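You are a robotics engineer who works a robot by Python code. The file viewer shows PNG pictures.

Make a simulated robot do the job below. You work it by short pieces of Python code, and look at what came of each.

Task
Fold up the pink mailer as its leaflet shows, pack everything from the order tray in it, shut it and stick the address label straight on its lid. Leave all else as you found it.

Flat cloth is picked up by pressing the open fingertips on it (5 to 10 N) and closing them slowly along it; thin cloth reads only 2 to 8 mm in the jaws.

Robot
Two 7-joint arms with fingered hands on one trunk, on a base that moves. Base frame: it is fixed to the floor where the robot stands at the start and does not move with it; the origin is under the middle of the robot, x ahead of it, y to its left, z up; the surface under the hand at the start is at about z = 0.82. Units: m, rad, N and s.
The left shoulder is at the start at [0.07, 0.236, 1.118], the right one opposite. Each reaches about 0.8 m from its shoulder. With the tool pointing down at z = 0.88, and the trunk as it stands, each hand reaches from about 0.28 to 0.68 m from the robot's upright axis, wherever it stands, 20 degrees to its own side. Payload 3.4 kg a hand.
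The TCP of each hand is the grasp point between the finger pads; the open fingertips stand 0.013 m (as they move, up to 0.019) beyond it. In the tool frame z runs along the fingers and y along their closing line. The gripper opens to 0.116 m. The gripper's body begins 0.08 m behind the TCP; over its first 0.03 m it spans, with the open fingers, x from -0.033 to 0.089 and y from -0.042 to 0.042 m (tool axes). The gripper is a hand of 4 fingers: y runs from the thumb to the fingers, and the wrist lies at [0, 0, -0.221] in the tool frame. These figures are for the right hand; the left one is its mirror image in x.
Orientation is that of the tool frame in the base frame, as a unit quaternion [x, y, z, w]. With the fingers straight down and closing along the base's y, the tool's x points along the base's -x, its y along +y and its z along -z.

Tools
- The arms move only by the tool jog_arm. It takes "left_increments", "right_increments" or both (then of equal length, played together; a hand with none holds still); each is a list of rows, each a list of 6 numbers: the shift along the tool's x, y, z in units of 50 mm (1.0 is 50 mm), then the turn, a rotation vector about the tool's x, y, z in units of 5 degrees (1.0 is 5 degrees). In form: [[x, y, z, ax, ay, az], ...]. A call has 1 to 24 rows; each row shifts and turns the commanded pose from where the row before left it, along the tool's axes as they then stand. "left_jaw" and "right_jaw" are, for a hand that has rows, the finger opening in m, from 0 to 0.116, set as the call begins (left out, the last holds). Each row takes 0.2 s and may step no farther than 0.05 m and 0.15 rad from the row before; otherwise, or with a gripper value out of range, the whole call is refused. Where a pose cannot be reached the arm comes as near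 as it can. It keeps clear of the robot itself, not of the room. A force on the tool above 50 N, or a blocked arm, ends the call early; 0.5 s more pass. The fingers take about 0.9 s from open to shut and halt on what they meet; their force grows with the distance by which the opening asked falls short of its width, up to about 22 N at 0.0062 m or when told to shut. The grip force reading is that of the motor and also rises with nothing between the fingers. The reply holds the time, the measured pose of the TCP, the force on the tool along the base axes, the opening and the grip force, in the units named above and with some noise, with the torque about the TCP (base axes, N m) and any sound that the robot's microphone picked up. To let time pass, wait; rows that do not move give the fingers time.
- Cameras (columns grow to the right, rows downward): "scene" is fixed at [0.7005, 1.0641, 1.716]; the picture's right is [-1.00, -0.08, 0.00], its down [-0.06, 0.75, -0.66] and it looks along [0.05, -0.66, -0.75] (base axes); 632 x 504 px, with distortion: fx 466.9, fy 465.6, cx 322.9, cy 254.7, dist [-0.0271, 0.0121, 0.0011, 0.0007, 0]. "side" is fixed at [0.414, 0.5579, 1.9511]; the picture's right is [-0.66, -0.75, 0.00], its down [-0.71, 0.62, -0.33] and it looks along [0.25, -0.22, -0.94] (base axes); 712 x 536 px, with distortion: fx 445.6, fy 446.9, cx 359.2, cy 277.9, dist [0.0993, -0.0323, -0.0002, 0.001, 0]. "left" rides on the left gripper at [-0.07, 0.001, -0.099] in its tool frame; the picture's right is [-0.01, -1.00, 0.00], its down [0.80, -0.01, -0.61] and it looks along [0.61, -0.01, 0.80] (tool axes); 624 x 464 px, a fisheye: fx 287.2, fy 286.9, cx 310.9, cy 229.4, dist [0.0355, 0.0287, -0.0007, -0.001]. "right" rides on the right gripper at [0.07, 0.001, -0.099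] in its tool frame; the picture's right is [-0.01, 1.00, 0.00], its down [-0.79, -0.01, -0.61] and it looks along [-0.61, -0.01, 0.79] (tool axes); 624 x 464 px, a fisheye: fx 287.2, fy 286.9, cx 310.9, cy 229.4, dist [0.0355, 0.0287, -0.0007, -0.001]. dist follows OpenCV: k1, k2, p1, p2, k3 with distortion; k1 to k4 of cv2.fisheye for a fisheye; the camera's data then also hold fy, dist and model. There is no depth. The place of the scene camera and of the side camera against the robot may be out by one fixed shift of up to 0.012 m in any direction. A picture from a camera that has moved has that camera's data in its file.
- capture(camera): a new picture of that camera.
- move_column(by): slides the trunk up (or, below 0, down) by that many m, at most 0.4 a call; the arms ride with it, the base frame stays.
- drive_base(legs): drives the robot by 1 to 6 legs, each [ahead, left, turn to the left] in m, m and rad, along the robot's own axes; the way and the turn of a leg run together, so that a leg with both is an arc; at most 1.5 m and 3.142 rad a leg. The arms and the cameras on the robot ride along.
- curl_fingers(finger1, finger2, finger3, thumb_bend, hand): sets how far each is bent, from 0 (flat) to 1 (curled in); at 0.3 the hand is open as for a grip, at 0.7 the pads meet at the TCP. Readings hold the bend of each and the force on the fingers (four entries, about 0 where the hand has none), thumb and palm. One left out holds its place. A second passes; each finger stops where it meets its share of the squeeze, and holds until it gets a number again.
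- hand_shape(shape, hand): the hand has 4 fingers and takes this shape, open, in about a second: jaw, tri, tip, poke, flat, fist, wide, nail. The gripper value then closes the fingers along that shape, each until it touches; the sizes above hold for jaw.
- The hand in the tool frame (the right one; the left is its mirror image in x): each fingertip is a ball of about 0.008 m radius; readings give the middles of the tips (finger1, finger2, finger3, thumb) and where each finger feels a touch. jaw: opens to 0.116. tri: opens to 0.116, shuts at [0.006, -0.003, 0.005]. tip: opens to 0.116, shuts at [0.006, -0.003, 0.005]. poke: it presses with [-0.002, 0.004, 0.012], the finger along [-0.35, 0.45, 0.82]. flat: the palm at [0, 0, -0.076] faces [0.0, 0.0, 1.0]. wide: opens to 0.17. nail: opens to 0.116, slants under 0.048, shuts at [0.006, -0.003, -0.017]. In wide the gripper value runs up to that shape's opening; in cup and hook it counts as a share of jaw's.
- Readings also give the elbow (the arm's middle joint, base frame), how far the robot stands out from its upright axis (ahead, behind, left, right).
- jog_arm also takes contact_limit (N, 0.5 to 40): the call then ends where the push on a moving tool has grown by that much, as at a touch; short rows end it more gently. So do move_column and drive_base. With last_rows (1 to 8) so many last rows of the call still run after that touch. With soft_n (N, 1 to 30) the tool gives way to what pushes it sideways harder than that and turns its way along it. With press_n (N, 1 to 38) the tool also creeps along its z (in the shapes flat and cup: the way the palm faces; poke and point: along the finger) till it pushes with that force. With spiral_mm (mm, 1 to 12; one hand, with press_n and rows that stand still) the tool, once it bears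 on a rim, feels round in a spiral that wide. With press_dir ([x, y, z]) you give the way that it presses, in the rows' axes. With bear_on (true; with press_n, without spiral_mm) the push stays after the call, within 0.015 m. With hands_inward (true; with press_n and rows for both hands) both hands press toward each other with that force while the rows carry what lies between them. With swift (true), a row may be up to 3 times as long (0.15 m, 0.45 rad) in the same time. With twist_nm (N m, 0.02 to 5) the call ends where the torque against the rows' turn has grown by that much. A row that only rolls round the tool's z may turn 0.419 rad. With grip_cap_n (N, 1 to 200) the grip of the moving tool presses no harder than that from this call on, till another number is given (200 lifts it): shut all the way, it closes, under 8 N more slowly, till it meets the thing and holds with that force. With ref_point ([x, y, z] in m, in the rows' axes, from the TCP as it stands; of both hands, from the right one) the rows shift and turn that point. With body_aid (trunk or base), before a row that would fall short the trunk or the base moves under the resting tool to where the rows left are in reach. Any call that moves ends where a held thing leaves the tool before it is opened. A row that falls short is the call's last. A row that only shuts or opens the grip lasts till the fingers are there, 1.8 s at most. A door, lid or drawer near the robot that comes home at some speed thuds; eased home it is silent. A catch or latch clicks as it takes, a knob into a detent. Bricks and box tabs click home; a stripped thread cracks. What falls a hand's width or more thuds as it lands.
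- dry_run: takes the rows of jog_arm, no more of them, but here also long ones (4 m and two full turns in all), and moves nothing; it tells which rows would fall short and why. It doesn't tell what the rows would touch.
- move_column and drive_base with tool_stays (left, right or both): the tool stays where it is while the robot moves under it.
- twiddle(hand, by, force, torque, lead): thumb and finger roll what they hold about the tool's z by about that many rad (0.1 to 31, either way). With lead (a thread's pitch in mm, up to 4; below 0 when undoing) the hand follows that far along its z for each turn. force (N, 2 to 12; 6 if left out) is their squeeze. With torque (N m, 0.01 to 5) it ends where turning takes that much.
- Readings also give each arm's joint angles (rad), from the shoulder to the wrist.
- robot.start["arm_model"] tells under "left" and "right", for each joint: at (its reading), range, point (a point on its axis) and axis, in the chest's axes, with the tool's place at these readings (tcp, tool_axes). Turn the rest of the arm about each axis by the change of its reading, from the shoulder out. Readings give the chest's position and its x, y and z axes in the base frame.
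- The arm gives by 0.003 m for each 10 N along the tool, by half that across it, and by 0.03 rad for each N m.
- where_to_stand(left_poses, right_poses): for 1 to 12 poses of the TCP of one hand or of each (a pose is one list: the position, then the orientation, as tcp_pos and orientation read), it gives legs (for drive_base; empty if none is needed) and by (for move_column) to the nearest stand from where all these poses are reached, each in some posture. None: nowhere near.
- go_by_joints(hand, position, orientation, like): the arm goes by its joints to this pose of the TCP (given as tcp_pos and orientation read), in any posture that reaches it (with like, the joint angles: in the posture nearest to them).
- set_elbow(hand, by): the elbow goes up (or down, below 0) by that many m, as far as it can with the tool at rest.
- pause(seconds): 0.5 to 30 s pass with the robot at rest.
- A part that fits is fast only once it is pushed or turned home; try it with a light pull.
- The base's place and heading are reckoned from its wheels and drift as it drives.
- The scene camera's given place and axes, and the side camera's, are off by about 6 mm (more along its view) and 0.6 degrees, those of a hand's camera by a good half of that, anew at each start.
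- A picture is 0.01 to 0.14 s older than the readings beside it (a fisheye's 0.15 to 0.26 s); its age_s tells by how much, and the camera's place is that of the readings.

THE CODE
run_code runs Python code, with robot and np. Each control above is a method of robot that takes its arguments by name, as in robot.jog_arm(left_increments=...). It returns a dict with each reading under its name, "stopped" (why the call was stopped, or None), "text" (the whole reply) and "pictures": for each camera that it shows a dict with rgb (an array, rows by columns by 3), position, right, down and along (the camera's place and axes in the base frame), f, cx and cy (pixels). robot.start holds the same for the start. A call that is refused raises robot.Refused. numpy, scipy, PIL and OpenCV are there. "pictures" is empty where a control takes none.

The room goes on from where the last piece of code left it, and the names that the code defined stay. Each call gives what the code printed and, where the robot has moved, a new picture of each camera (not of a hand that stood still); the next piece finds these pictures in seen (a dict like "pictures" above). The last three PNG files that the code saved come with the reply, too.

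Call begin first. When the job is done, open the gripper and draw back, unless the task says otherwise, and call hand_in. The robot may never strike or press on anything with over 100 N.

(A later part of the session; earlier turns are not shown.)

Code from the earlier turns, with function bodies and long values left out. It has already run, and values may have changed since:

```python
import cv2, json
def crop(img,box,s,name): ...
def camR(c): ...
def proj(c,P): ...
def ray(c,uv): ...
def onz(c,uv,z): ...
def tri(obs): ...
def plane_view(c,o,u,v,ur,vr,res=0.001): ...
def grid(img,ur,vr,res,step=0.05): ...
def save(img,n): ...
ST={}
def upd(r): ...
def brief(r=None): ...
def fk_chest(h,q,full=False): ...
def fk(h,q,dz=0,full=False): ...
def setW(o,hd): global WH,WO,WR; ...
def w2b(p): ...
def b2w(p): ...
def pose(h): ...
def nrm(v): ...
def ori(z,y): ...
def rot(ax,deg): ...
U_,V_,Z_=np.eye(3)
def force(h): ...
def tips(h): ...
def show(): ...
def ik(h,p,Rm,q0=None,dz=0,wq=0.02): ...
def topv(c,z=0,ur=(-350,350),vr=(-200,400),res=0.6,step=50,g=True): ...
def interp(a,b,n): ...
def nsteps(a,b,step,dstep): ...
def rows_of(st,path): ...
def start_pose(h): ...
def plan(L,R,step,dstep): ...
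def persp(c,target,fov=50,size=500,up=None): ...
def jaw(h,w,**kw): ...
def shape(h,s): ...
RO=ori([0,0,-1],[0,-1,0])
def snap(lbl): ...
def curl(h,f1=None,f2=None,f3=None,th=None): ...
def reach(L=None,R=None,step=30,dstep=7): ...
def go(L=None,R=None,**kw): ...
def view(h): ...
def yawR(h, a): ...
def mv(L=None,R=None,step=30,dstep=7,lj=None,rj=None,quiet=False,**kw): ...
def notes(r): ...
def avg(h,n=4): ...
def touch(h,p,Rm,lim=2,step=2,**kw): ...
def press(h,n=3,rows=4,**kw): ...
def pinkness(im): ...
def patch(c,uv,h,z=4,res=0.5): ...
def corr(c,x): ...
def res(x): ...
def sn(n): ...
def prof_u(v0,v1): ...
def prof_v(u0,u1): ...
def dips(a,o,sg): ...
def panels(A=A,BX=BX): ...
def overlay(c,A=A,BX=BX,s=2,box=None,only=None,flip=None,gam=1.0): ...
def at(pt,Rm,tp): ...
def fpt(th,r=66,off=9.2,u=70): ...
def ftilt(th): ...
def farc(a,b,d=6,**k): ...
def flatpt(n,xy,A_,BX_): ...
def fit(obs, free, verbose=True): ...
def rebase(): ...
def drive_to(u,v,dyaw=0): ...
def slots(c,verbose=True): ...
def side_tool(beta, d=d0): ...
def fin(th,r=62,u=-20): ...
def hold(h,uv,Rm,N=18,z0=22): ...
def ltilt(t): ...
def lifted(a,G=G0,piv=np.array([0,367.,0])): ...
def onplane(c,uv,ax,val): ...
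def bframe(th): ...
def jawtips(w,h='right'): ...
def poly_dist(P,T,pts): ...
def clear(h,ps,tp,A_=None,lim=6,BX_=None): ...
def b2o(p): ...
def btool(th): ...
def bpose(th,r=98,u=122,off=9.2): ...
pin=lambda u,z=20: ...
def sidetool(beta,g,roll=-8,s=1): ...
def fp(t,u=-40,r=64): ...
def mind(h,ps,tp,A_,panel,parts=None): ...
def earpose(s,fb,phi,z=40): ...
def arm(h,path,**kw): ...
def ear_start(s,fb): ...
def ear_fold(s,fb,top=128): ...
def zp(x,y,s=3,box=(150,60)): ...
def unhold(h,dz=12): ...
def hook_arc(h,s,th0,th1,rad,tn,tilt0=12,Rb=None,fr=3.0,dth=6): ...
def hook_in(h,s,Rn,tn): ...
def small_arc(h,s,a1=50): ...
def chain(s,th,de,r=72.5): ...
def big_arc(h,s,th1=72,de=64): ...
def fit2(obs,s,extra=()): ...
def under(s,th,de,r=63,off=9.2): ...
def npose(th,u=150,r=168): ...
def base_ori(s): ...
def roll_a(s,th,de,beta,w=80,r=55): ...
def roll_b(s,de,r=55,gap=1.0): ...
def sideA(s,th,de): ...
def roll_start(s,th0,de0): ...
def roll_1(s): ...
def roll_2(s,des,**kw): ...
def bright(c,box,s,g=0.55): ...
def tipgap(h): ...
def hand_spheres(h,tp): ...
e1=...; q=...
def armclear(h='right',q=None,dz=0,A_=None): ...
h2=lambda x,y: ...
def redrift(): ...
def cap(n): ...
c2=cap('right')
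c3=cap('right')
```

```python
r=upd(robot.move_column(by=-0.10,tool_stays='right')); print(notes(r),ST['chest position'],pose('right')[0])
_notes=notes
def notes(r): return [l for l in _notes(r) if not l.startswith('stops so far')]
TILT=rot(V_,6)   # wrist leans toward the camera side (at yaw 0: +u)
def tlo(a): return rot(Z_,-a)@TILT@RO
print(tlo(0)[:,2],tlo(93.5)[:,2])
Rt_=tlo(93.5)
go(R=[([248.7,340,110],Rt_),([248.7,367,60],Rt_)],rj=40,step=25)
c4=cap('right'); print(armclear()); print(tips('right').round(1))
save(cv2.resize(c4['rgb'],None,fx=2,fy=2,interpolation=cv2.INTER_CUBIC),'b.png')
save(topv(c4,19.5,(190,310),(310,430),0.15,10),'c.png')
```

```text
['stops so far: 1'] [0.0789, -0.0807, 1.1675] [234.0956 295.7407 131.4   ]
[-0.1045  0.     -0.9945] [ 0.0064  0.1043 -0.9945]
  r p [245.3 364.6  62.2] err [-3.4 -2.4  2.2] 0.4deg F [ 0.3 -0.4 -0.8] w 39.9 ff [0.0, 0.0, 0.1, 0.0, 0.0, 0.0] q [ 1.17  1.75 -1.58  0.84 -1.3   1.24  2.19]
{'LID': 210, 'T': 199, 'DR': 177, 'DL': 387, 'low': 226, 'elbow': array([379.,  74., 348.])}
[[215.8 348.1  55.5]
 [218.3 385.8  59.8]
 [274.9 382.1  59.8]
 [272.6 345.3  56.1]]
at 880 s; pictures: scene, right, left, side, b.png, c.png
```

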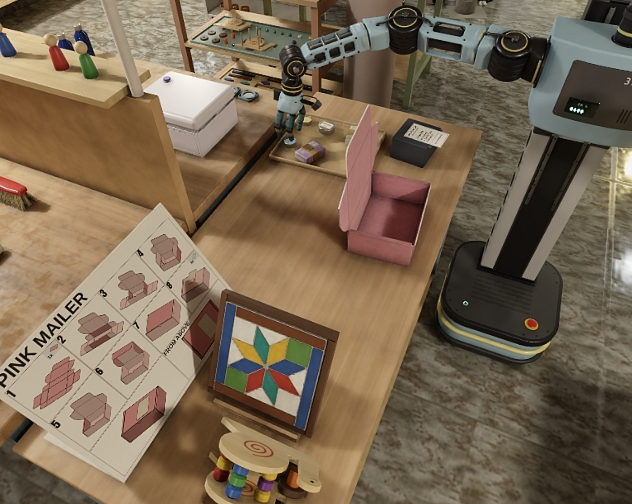

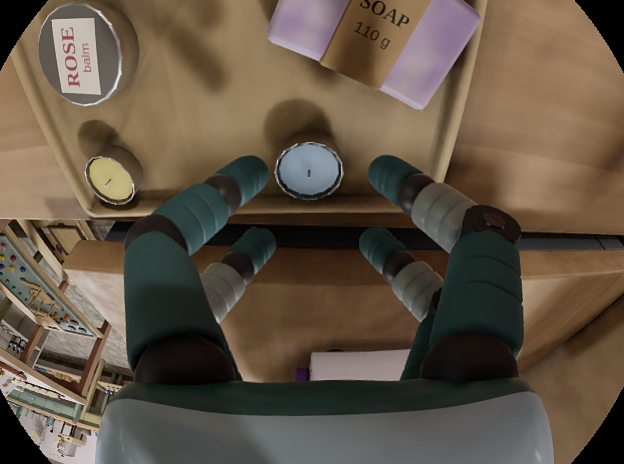

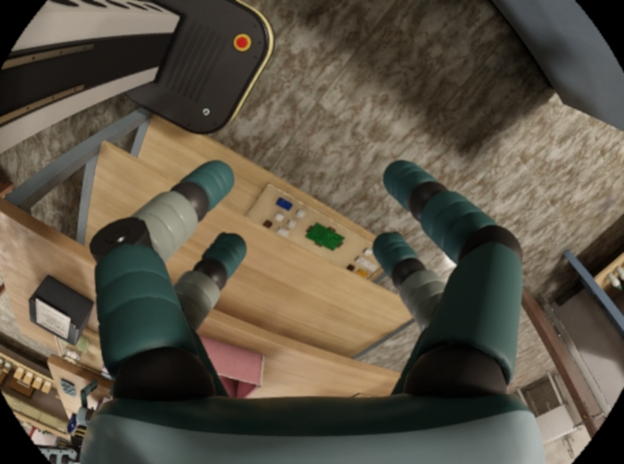

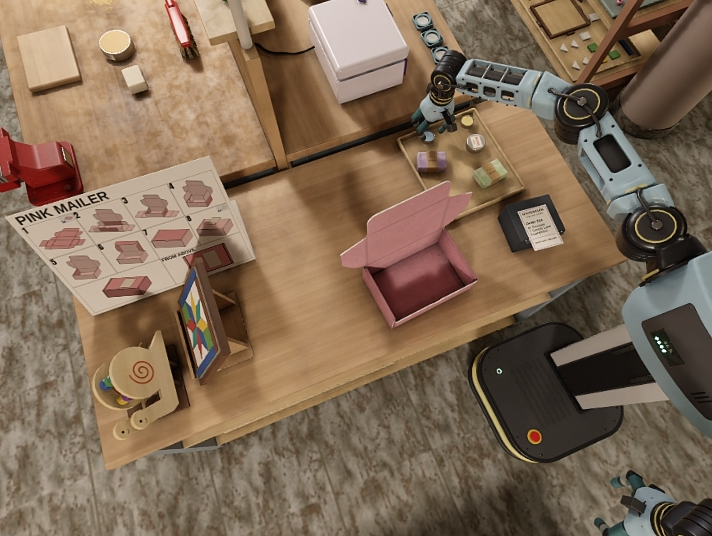

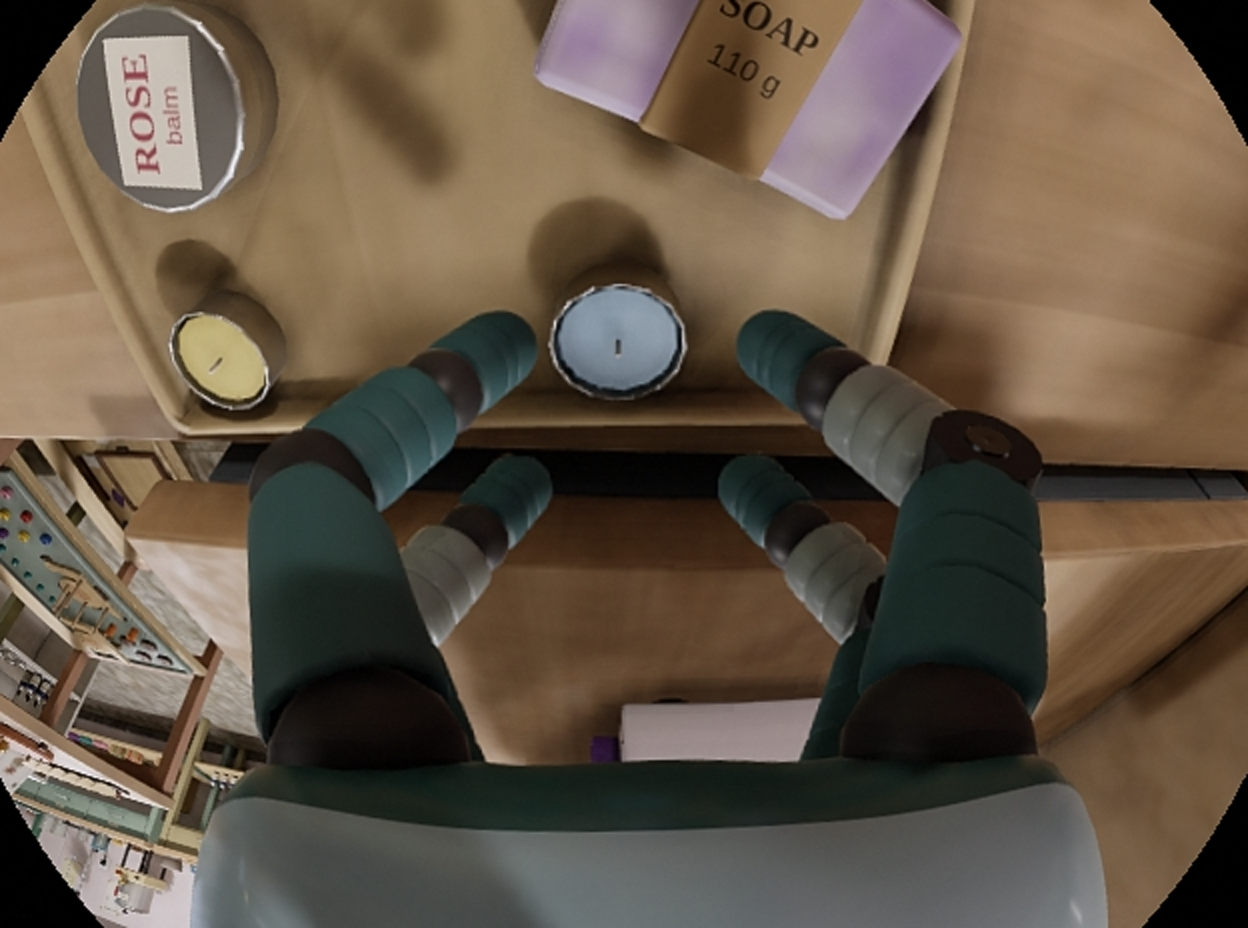

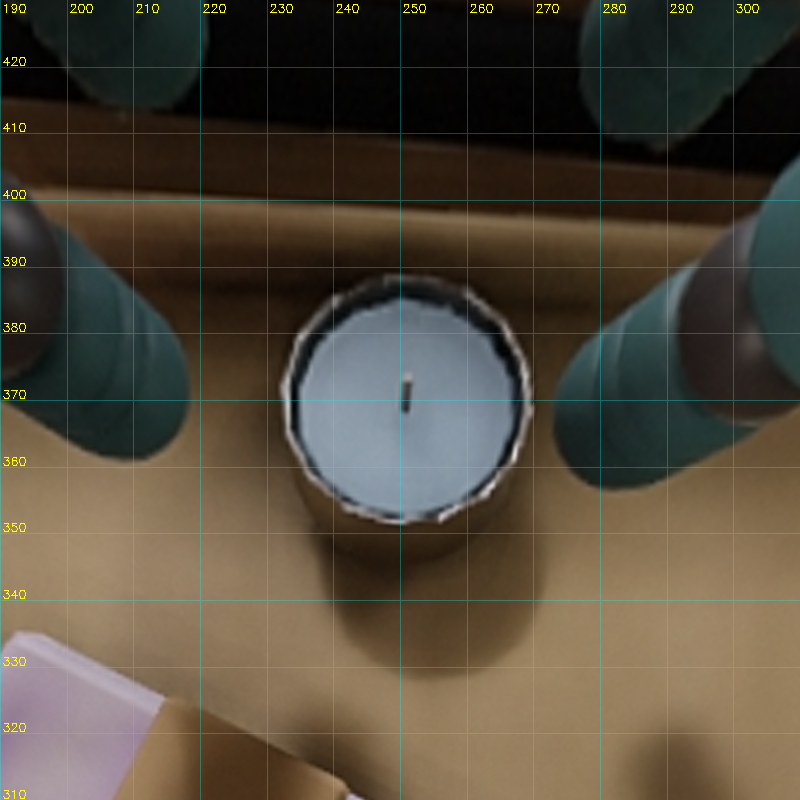

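```python
go(R=[([250.5,368,32],Rt_)],rj=36,step=8)
go(R=[([250.5,368,16],Rt_)],step=1.5,contact_limit=2.5)
print(tips('right').round(1),ST['right_touch'] if 'right_touch' in ST else '')
c4=cap('right'); save(cv2.resize(c4['rgb'],None,fx=2,fy=2,interpolation=cv2.INTER_CUBIC),'b.png')
```

```text
r p [253.8 369.2  31.6] err [ 3.3  1.2 -0.4] 0.3deg F [ 0.9  0.4 -0.5] w 37.1 ff [0.0, 0.0, 0.0, 0.0, 0.0, 0.1] q [ 1.13  1.7  -1.7   0.77 -1.17  1.14  2.13]
  >> stopped in row 10 (right hand): the force on the tool changed by as much as was asked; the commanded pose now lies on the row's line, as far along as the tool got
STOP stopped in row 10 (right hand): the force on the tool changed by as much as was asked; the commanded pose now lies on the row's line, as far along as the tool got
  r p [251.2 369.1  20.8] err [0.7 1.1 4.8] 0.2deg F [ 0.7 -0.7  1.7] w 35.3 ff [0.0, 0.0, 0.1, 0.0, 1.8, 0.1] q [ 1.12  1.67 -1.73  0.75 -1.12  1.11  2.12]
[[224.3 352.2  14.2]
 [227.3 390.2  18.3]
 [277.8 387.5  18. ]
 [275.9 350.6  13.6]] [None, None, None, [0.0229, -0.0277, 0.0147]]
at 883 s; pictures: scene, right, side, b.png
```

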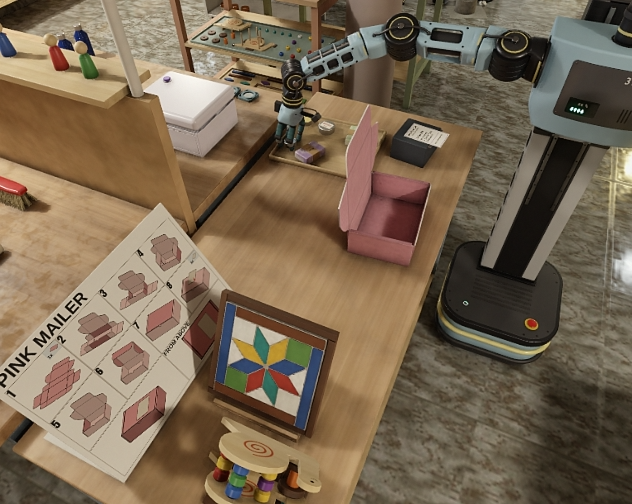

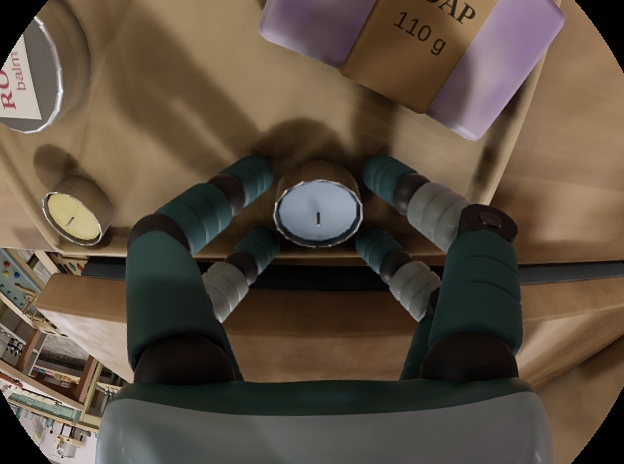

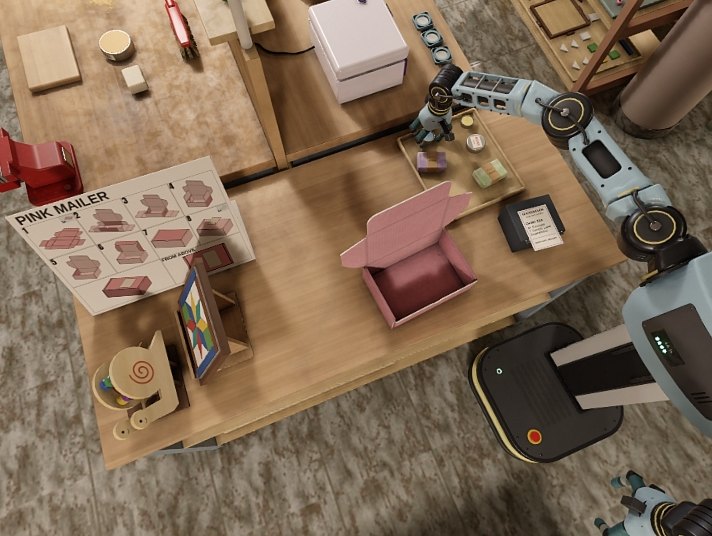

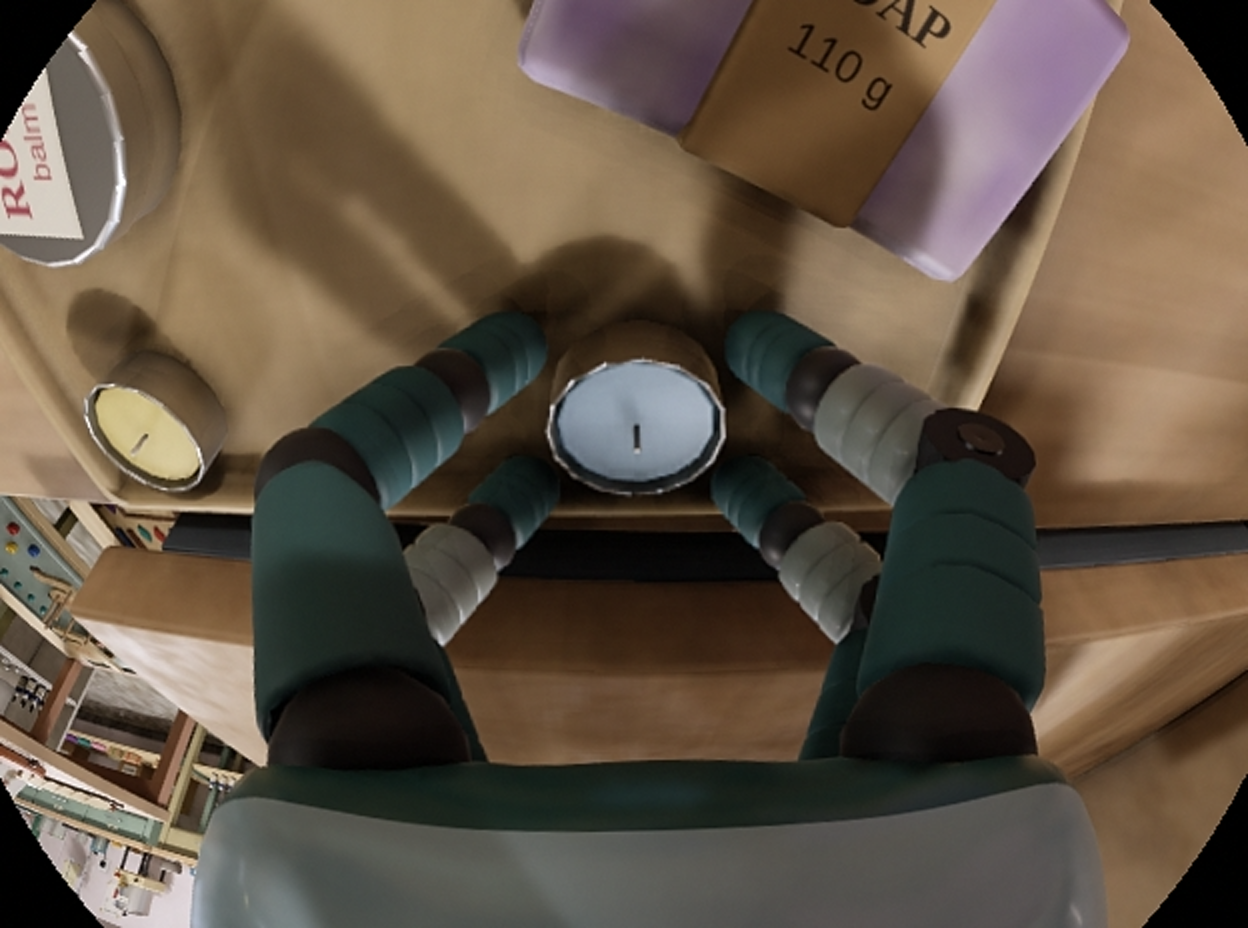

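```python
p,Rm=pose('right')
mv(R=[(p+[0,0,0.7],Rt_)],quiet=True)
r=jaw('r',0,grip_cap_n=8); r=upd(robot.pause(seconds=0.7)); print(notes(r),ST['right_grip_width'],ST['right_finger forces'],tips('right').round(1))
go(R=[(p+[0,-2,25],Rt_),(p+[0,-10,70],Rt_)],step=8)
c4=cap('right'); save(cv2.resize(c4['rgb'],None,fx=2,fy=2,interpolation=cv2.INTER_CUBIC),'b.png')
```

```text
[] 0.0157 [5.2, 4.9, 4.4, 0.1, 5.0, 0.0] [[235.  351.5  14.8]
 [236.8 389.3  19. ]
 [266.8 387.4  19.4]
 [262.3 349.8  15.2]]
  r p [251.  359.   89.3] err [-0.2 -0.1 -1.5] 0.2deg F [ 0.6 -1.4 -0.5] w 15.7 ff [5.2, 5.3, 4.7, 0.0, 5.0, 0.1] q [ 1.12  1.82 -1.47  0.94 -1.35  1.29  2.22]
at 888 s; pictures: scene, right, side, b.png
```

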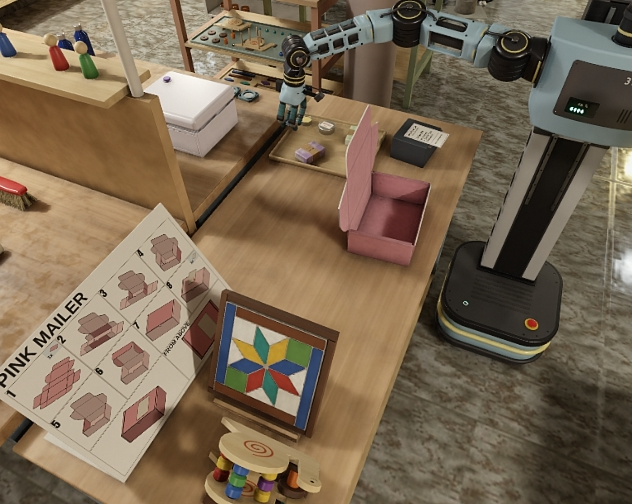

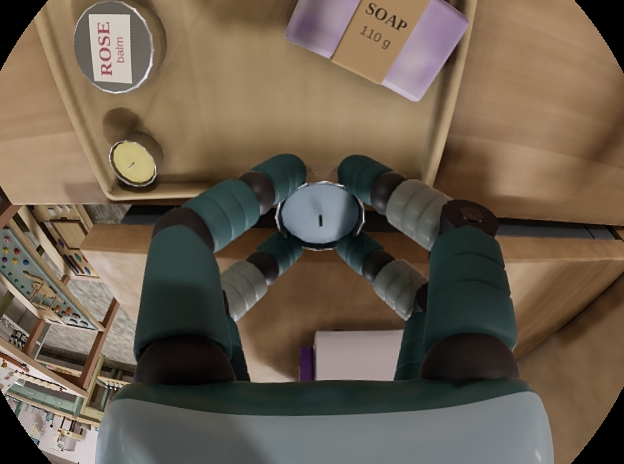

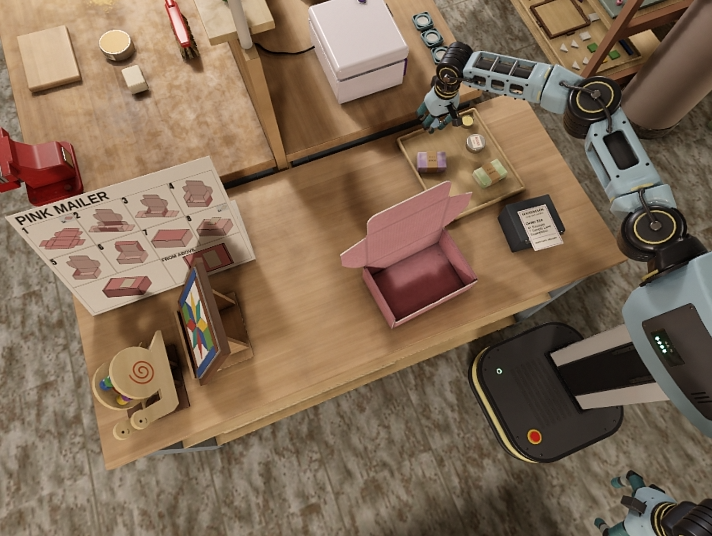

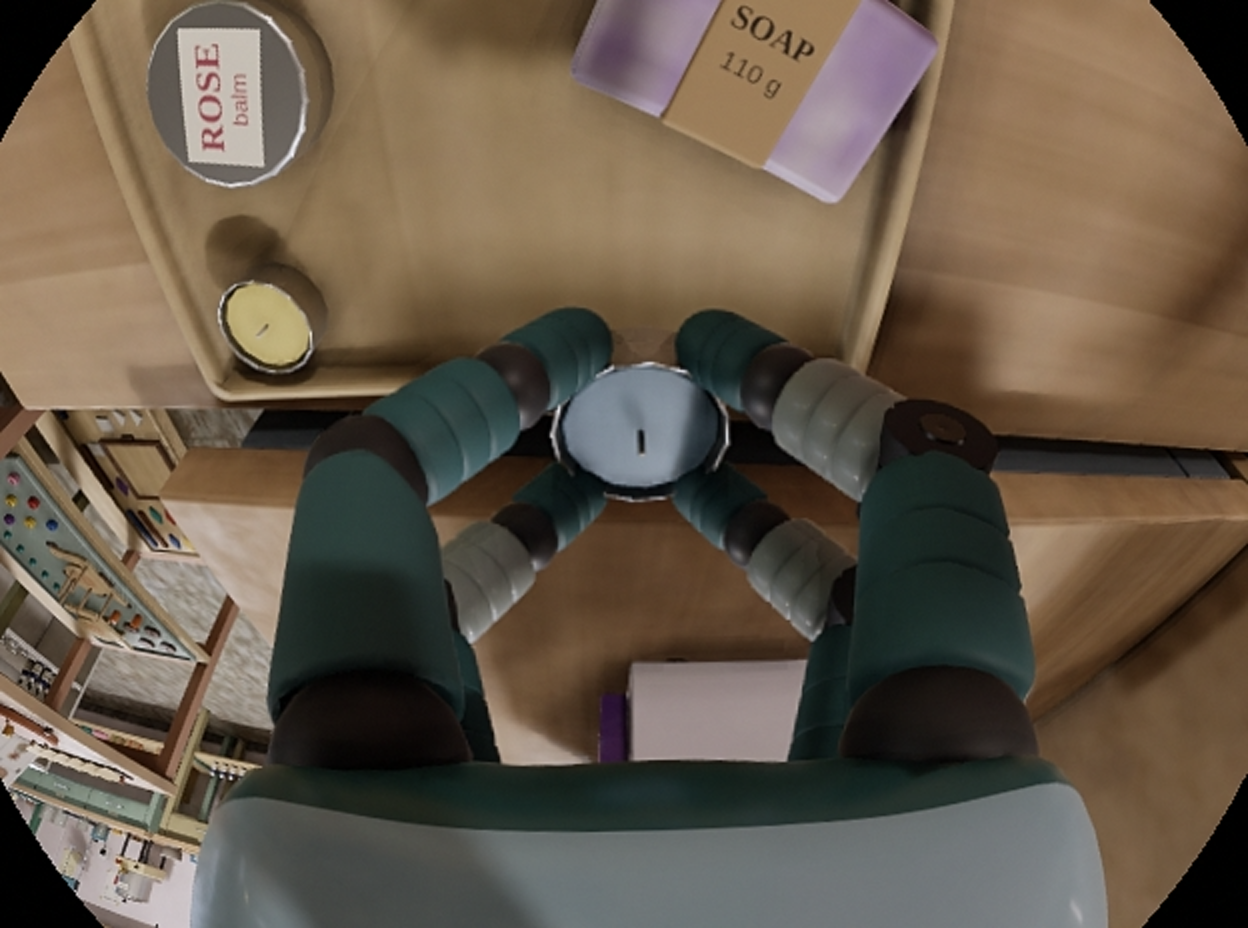

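```python
R0=tlo(0)
go(R=[([260,260,130],tlo(50)),([270,110,140],R0),([245,15,140],R0),([150,-12,140],R0),([22,0,125],R0)],step=30)
print(armclear())
q,e1,e2=ik('right',[22,15,19],R0); print(q.round(2),e1,armclear(q=q),clear('r',(np.array([22,15,19.]),R0),jawtips(26),lim=10))
c5=cap('right'); save(overlay(c5,s=2),'a.png')
```

```text
DRY: right hand would fall short: row 15, 16, 17, 18 (row 15: joint 2 at its end (1 is at the shoulder); short by 0.025 m and 0.0 rad; another posture of the arm reaches the last pose; with body_aid the robot looks for a place from which the rows are in reach)
right fingertips at the last pose, as now bent (base frame): [[0.559, 0.173, 0.942], [0.566, 0.21, 0.946], [0.595, 0.204, 0.946], [0.587, 0.167, 0.942]]
Traceback (most recent call last):
  File "code121", line 2, in <module>
    go(R=[([260,260,130],tlo(50)),([270,110,140],R0),([245,15,140],R0),([150,-12,140],R0),([22,0,125],R0)],step=30)
    ~~^^^^^^^^^^^^^^^^^^^^^^^^^^^^^^^^^^^^^^^^^^^^^^^^^^^^^^^^^^^^^^^^^^^^^^^^^^^^^^^^^^^^^^^^^^^^^^^^^^^^^^^^^^^^^
  File "code13", line 10, in go
    if not reach(L,R): raise RuntimeError('not in reach')
                       ^^^^^^^^^^^^^^^^^^^^^^^^^^^^^^^^^^
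RuntimeError: not in reach
at 888 s; pictures: scene, side
```

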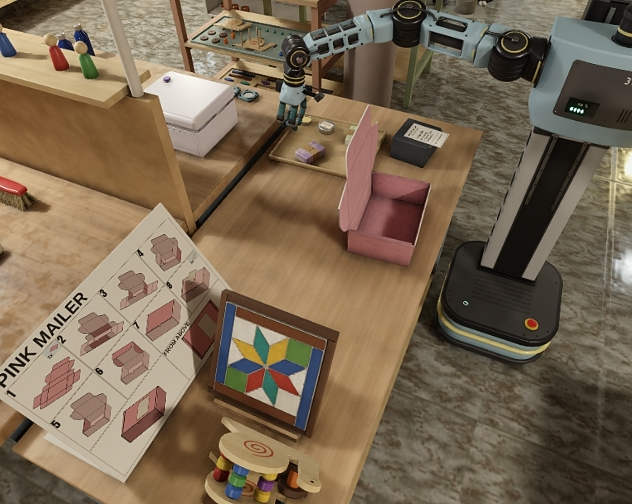

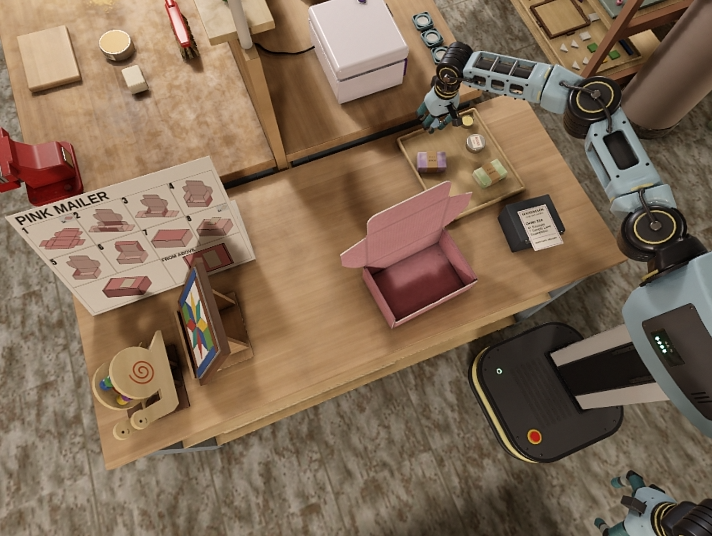

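```python
def tobox(Rm,Rmid=None,end=(22,0,125)):
    Rmid=Rm if Rmid is None else Rmid
    return [([235,240,200],Rmid),([185,170,265],Rm),([170,10,265],Rm),([100,-5,190],Rm),(list(end),Rm)]
go(R=tobox(R0,tlo(45)),step=30)
print(armclear())
q,e1,e2=ik('right',[22,15,19],R0); print(q.round(2),e1,armclear(q=q),clear('r',(np.array([22,15,19.]),R0),jawtips(26),lim=10))
c5=cap('right'); save(overlay(c5,s=2),'a.png')
```

```text
r p [ 22.8  -1.7 124.7] err [ 0.8 -1.7 -0.3] 0.4deg F [ 0.2  0.  -0.4] w 16.1 ff [7.9, 7.3, 8.0, 0.0, 7.9, 0.1] q [ 0.97  1.64 -0.97  2.06 -1.58  1.45  1.93]
{'LID': 97, 'T': 54, 'DR': 104, 'DL': 167, 'low': 286, 'elbow': array([346.,  76., 351.])}
[ 0.81  1.56 -1.13  1.93 -1.73  1.18  1.89] 0.006149096617132156 {'LID': 21, 'T': 17, 'DR': 28, 'DL': 115, 'low': 184, 'elbow': array([330.,  76., 330.])} {'f1tip-base': 2, 'f2tip-base': 6, 'f3tip-base': 6, 'thtip-base': 2, 'f3prox-B': 7, 'thprox-B': 7, 'f1tip-table': 4, 'f2tip-table': 8, 'f3tip-table': 8, 'thtip-table': 4}
at 895 s; pictures: scene, right, side, a.png
```

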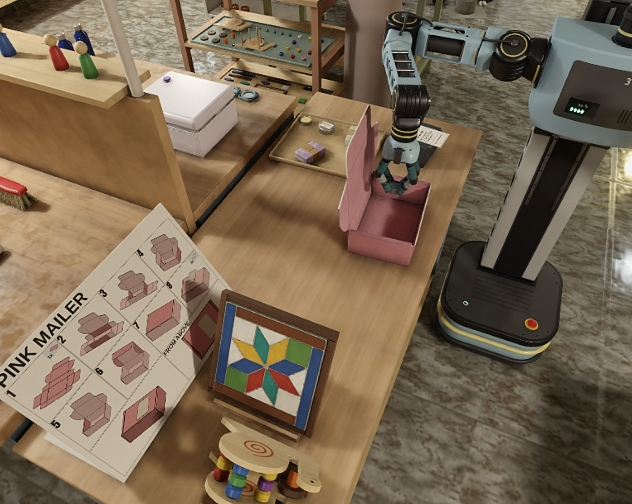

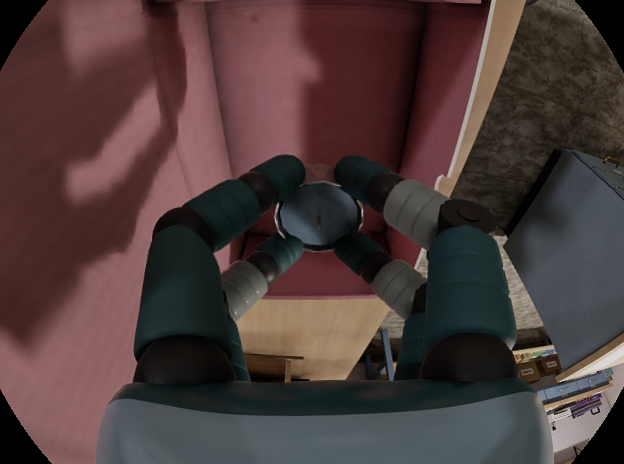

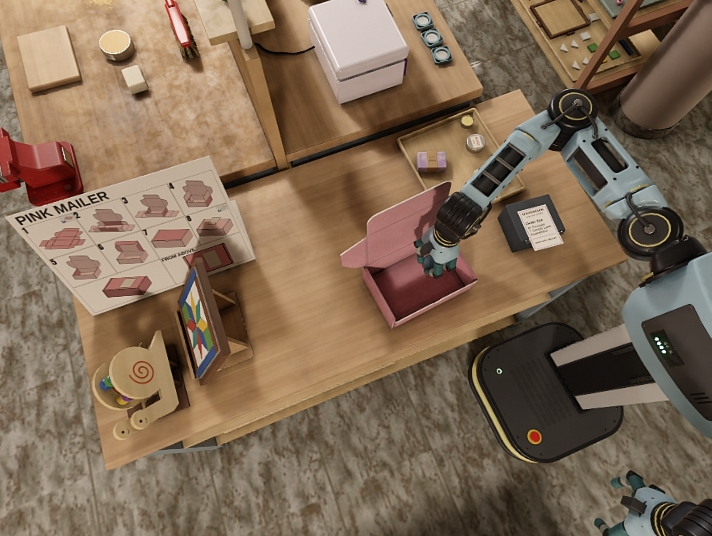

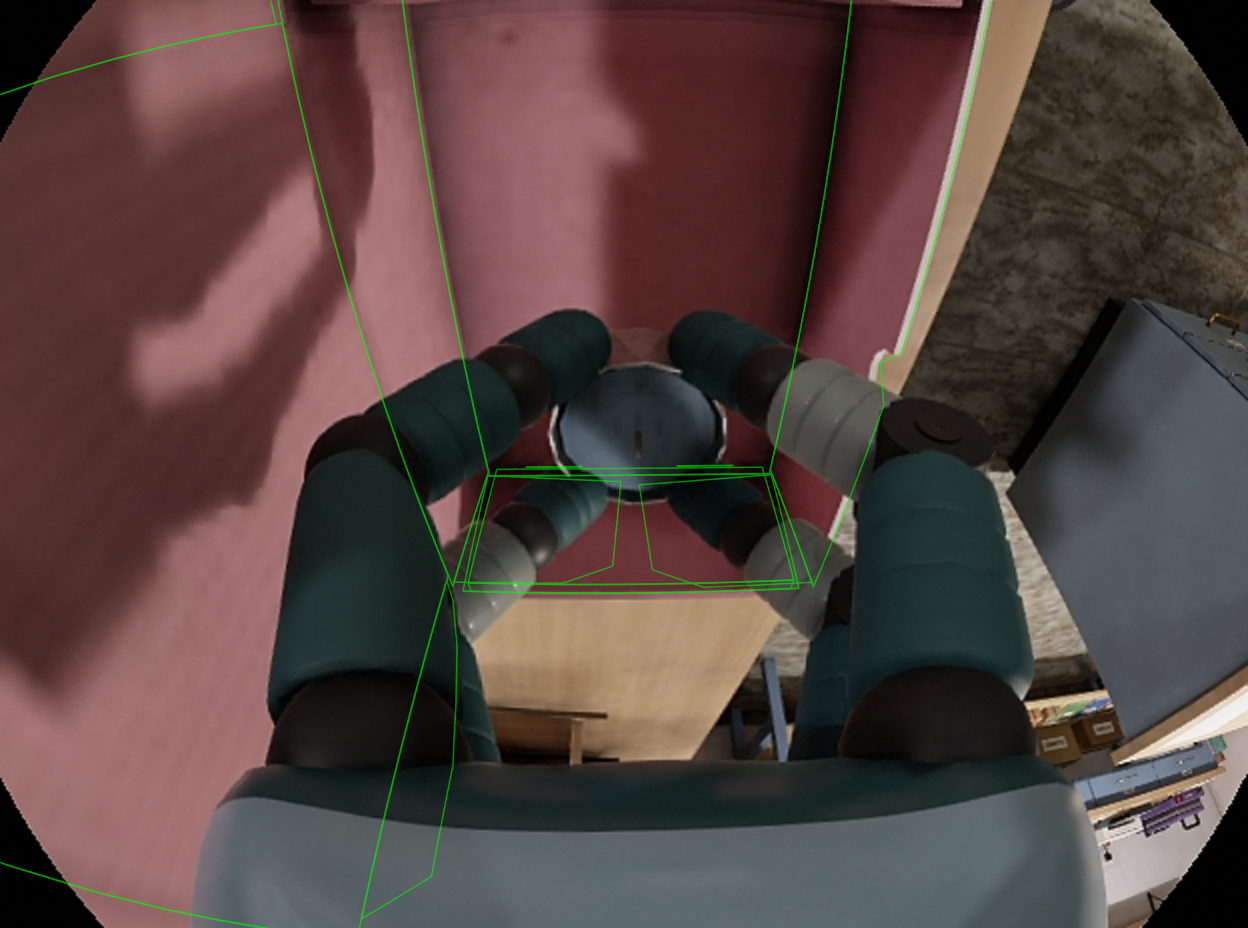

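```python
def place(uv,Rm,z0,w,zup=125,lim=2.5):
    go(R=[([*uv,90],Rm),([*uv,z0+9],Rm)],step=14,quiet=True)
    mv(R=[([*uv,z0+7],Rm)],step=3,quiet=True)
    r=mv(R=[([*uv,z0-4],Rm)],step=1.2,contact_limit=lim)
    r=jaw('r',w); r=upd(robot.pause(seconds=0.5)); print(notes(r),ST['right_grip_width'],ST['right_finger forces'])
    go(R=[([*uv,z0+25],Rm)],step=6,quiet=True); go(R=[([uv[0],uv[1]*0.3,zup],Rm)],step=20)
place((24,15),R0,19.3,30)
c5=cap('right'); save(topv(c5,18,(-130,130),(-100,100),0.3,20),'a.png')
```

```text
r p [25.9 15.8 16.5] err [1.9 0.8 1.2] 0.3deg F [ 0.4 -0.7  2.6] w 16.5 ff [7.0, 6.9, 7.6, 0.0, 7.4, 0.1] q [ 0.79  1.59 -1.13  1.96 -1.73  1.16  1.9 ]
[] 0.0323 [0.8, 0.0, 0.0, 0.1, 2.0, 0.0]
  r p [ 23.7   5.3 126.5] err [-0.3  0.8  1.5] 0.3deg F [ 0.4 -0.3  0.1] w 29.6 ff [0.0, 0.1, 0.0, 0.0, 0.0, 0.0] q [ 0.93  1.66 -0.93  2.05 -1.56  1.45  1.9 ]
at 907 s; pictures: scene, right, side, a.png
```

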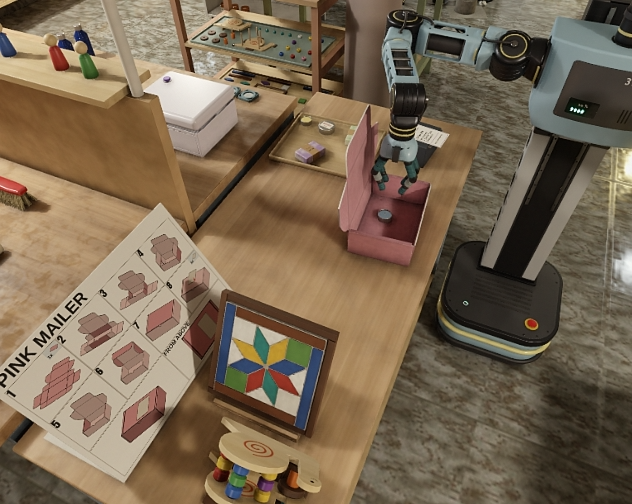

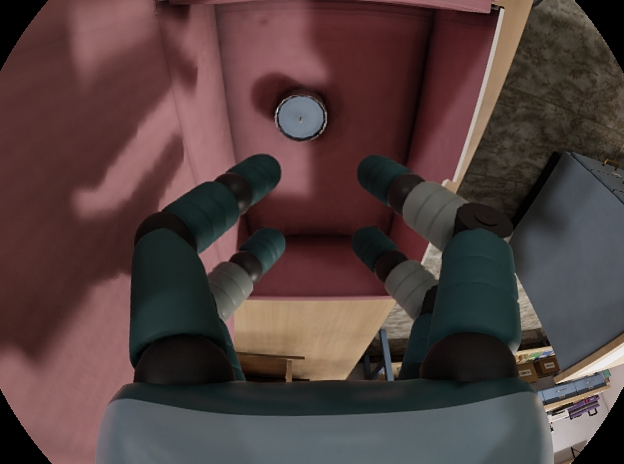

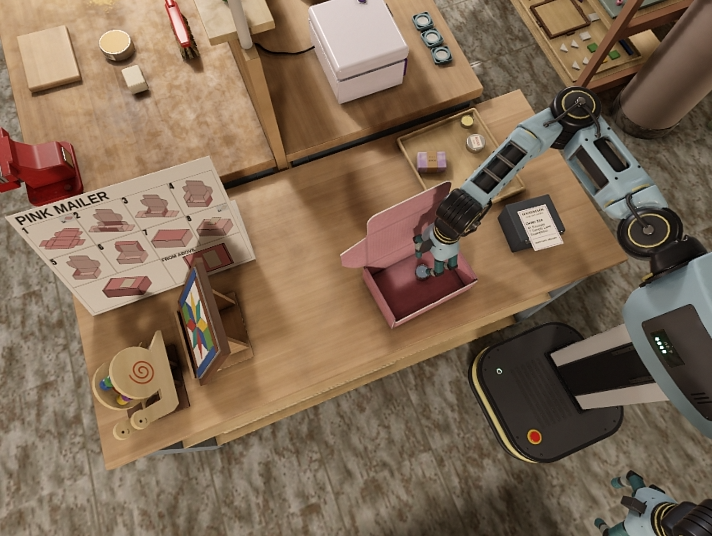

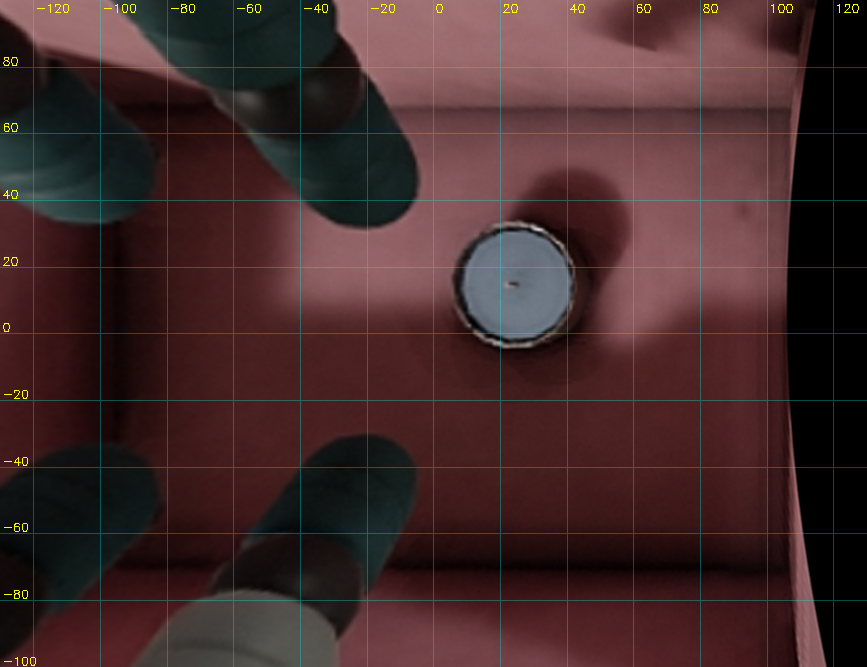

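```python
def totray(Rm,Rmid,end):
    return [([100,-5,190],None),([170,10,265],None),([185,170,265],None),([250,240,200],Rmid),(list(end),Rm)]
go(R=totray(Rt_,tlo(45),(378,340,110))+[([378,358,60],Rt_)],step=30,rj=40)
c4=cap('right'); print(armclear())
save(topv(c4,19.5,(320,440),(300,420),0.15,10),'c.png')
```

```text
r p [380.3 355.9  59.5] err [ 2.3 -2.1 -0.5] 0.6deg F [ 0.2  0.7 -0.2] w 39.1 ff [0.1, 0.1, 0.0, 0.1, 0.1, 0.0] q [ 1.36  2.06 -1.79  0.98 -1.28  1.19  2.  ]
{'LID': 297, 'T': 290, 'DR': 251, 'DL': 483, 'low': 224, 'elbow': array([459.,  48., 354.])}
at 914 s; pictures: scene, right, side, c.png
```

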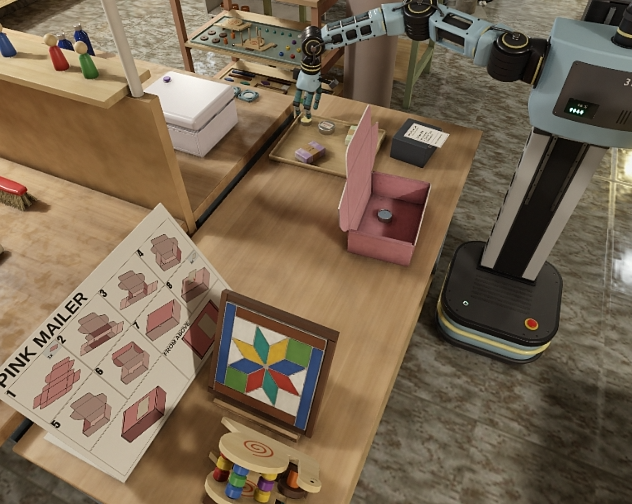

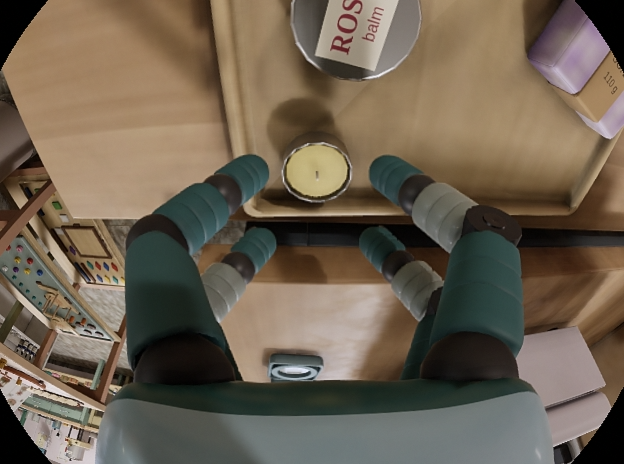

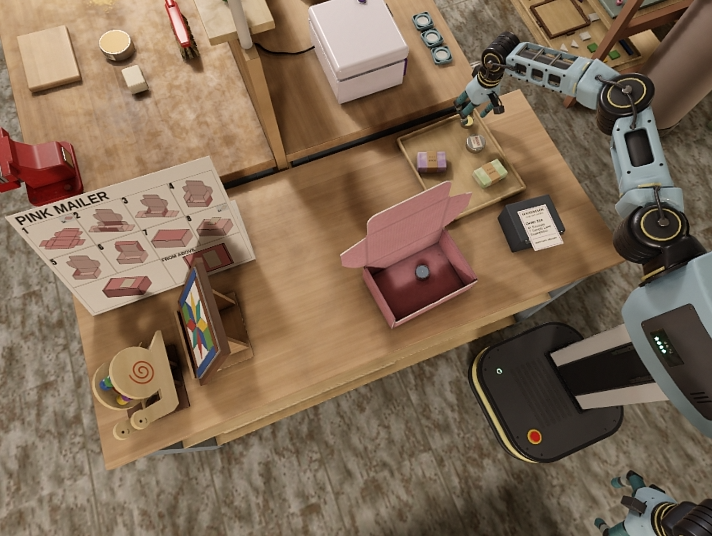

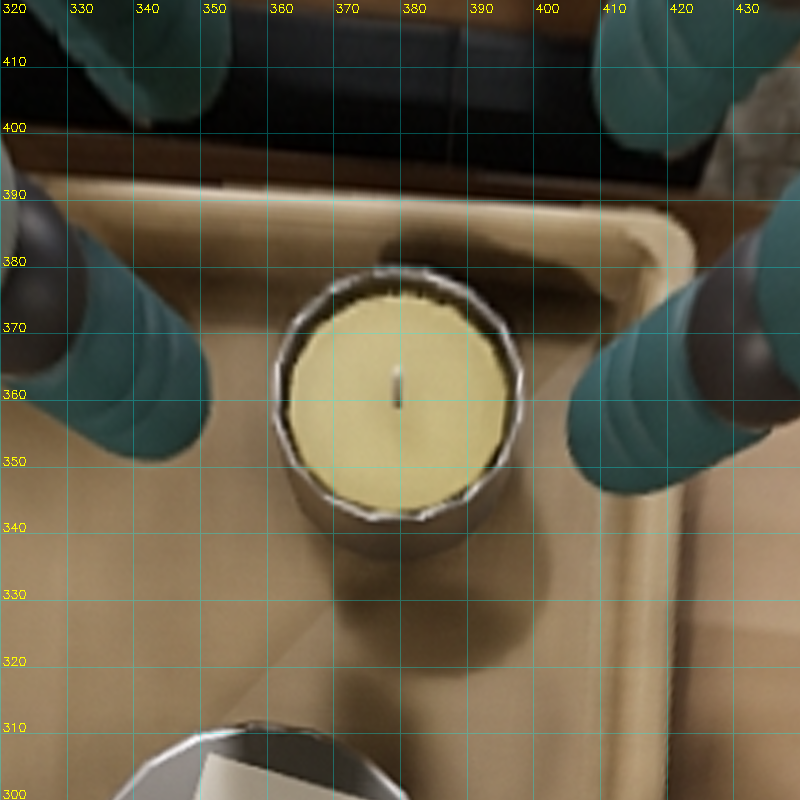

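```python
def settle(p,Rm,n=2,tol=1.0):
    for i in range(n):
        e=pose('right')[0]-np.array(p,float)
        if np.abs(e).max()<tol: break
        mv(R=[(p,Rm)],quiet=True)
go(R=[([379,360,33],Rt_)],rj=31,step=8); print(tips('right').round(1))
r=mv(R=[([379,360,21.5],Rt_)],step=1.5,contact_limit=2.5)
print(tips('right').round(1))
p,Rm=pose('right')
if p[2]<24:
    r=jaw('r',0,grip_cap_n=8); r=upd(robot.pause(seconds=0.7)); print(notes(r),ST['right_grip_width'],ST['right_finger forces'],tips('right').round(1))
    go(R=[(p+[0,-1,25],Rt_),(p+[0,-10,70],Rt_)],step=8)
```

```text
r p [379.5 360.3  31.6] err [ 0.5  0.3 -1.4] 0.2deg F [ 0.7  0.9 -0.5] w 31.6 ff [0.1, 0.1, 0.0, 0.0, 0.1, 0.0] q [ 1.4   2.   -1.92  0.92 -1.24  1.13  1.97]
[[354.5 343.6  24.5]
 [358.7 382.5  28.9]
 [404.1 378.1  29.5]
 [401.7 340.3  26.4]]
  r p [378.8 359.   21.6] err [-0.2 -1.   0.1] 0.2deg F [-0.4  0.  -0.2] w 31.2 ff [0.0, 0.1, 0.0, 0.0, 0.0, 0.0] q [ 1.42  1.98 -1.97  0.9  -1.22  1.1   1.97]
[[353.7 342.4  14.5]
 [357.9 381.2  18.9]
 [403.3 376.8  19.5]
 [400.9 339.   16.4]]
[] 0.0185 [6.7, 5.9, 6.2, 0.1, 6.0, 0.1] [[362.5 342.2  15.6]
 [363.9 379.   19.5]
 [396.2 377.   18.8]
 [393.4 340.3  15.4]]
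  r p [377.6 349.8  90.5] err [-1.1  0.8 -1.1] 0.2deg F [-0.8 -0.2 -0.5] w 18.6 ff [6.8, 6.5, 6.3, 0.0, 6.3, 0.1] q [ 1.27  2.12 -1.66  1.06 -1.31  1.25  2.04]
at 922 s; pictures: scene, right, side
```

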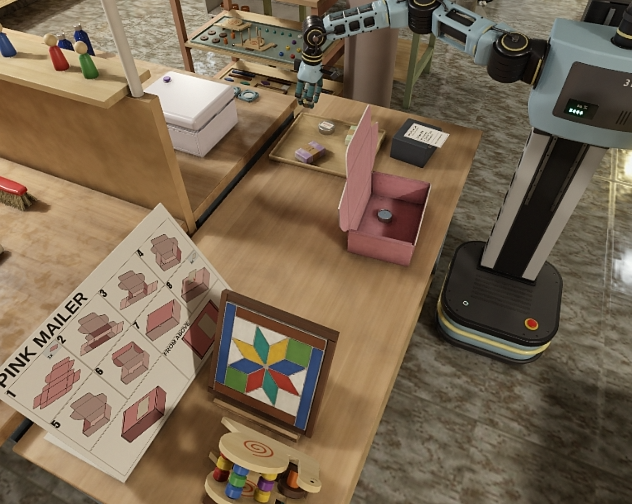

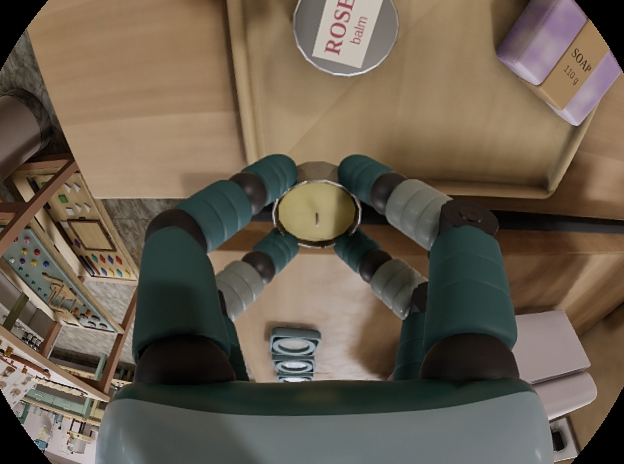

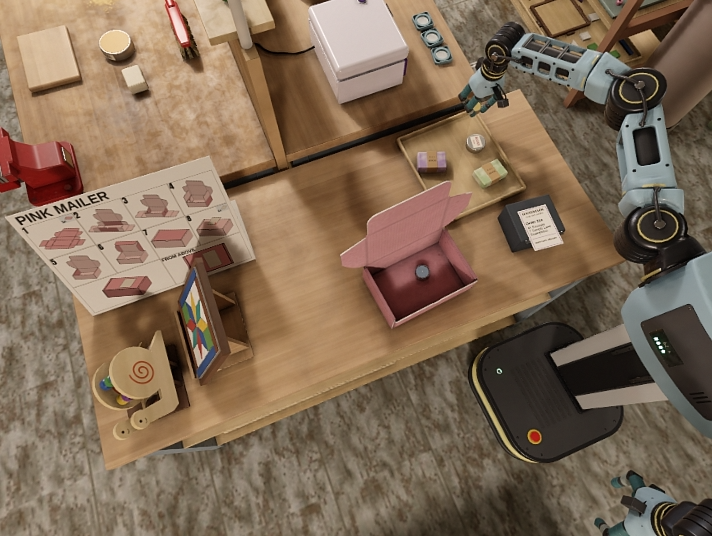

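```python
print(clear('r',(np.array([66,15,19.]),R0),jawtips(30),lim=10))
go(R=tobox(R0,tlo(45),(64,0,130)),step=30)
place((66,15),R0,20,30,zup=130)
c5=cap('right'); save(topv(c5,18,(-130,130),(-100,100),0.3,20),'a.png')
```

```text
{'f1tip-base': 2, 'f2tip-base': 6, 'f3tip-base': 6, 'thtip-base': 2, 'f3prox-B': 6, 'thdist-B': 10, 'thprox-B': 6, 'f1prox-PR': 8, 'thprox-PR': 8, 'f1prox-IR': 8, 'thprox-IR': 8, 'f1tip-table': 4, 'f2tip-table': 8, 'f3tip-table': 8, 'thtip-table': 4}
  r p [ 63.7   0.1 132.7] err [-0.3  0.1  2.7] 0.3deg F [-0.2 -0.1 -0.2] w 18.1 ff [6.9, 7.8, 7.5, 0.0, 7.9, 0.0] q [ 0.95  1.83 -0.96  2.19 -1.48  1.38  1.9 ]
  r p [66.2 14.  15.8] err [ 0.2 -1.  -0.2] 0.4deg F [-0.   0.7  2. ] w 18.9 ff [7.6, 7.8, 8.0, 0.0, 7.6, 0.1] q [ 0.78  1.73 -1.21  2.09 -1.71  1.05  1.91]
[] 0.0289 [0.0, 0.0, 0.0, 0.1, 0.2, 0.0]
  r p [ 68.5   3.6 130.3] err [ 2.5 -0.9  0.3] 0.3deg F [ 0.  -0.2  0.9] w 29.3 ff [0.0, 0.0, 0.0, 0.0, 0.0, 0.0] q [ 0.91  1.85 -0.98  2.2  -1.49  1.33  1.88]
at 940 s; pictures: scene, right, side, a.png
```

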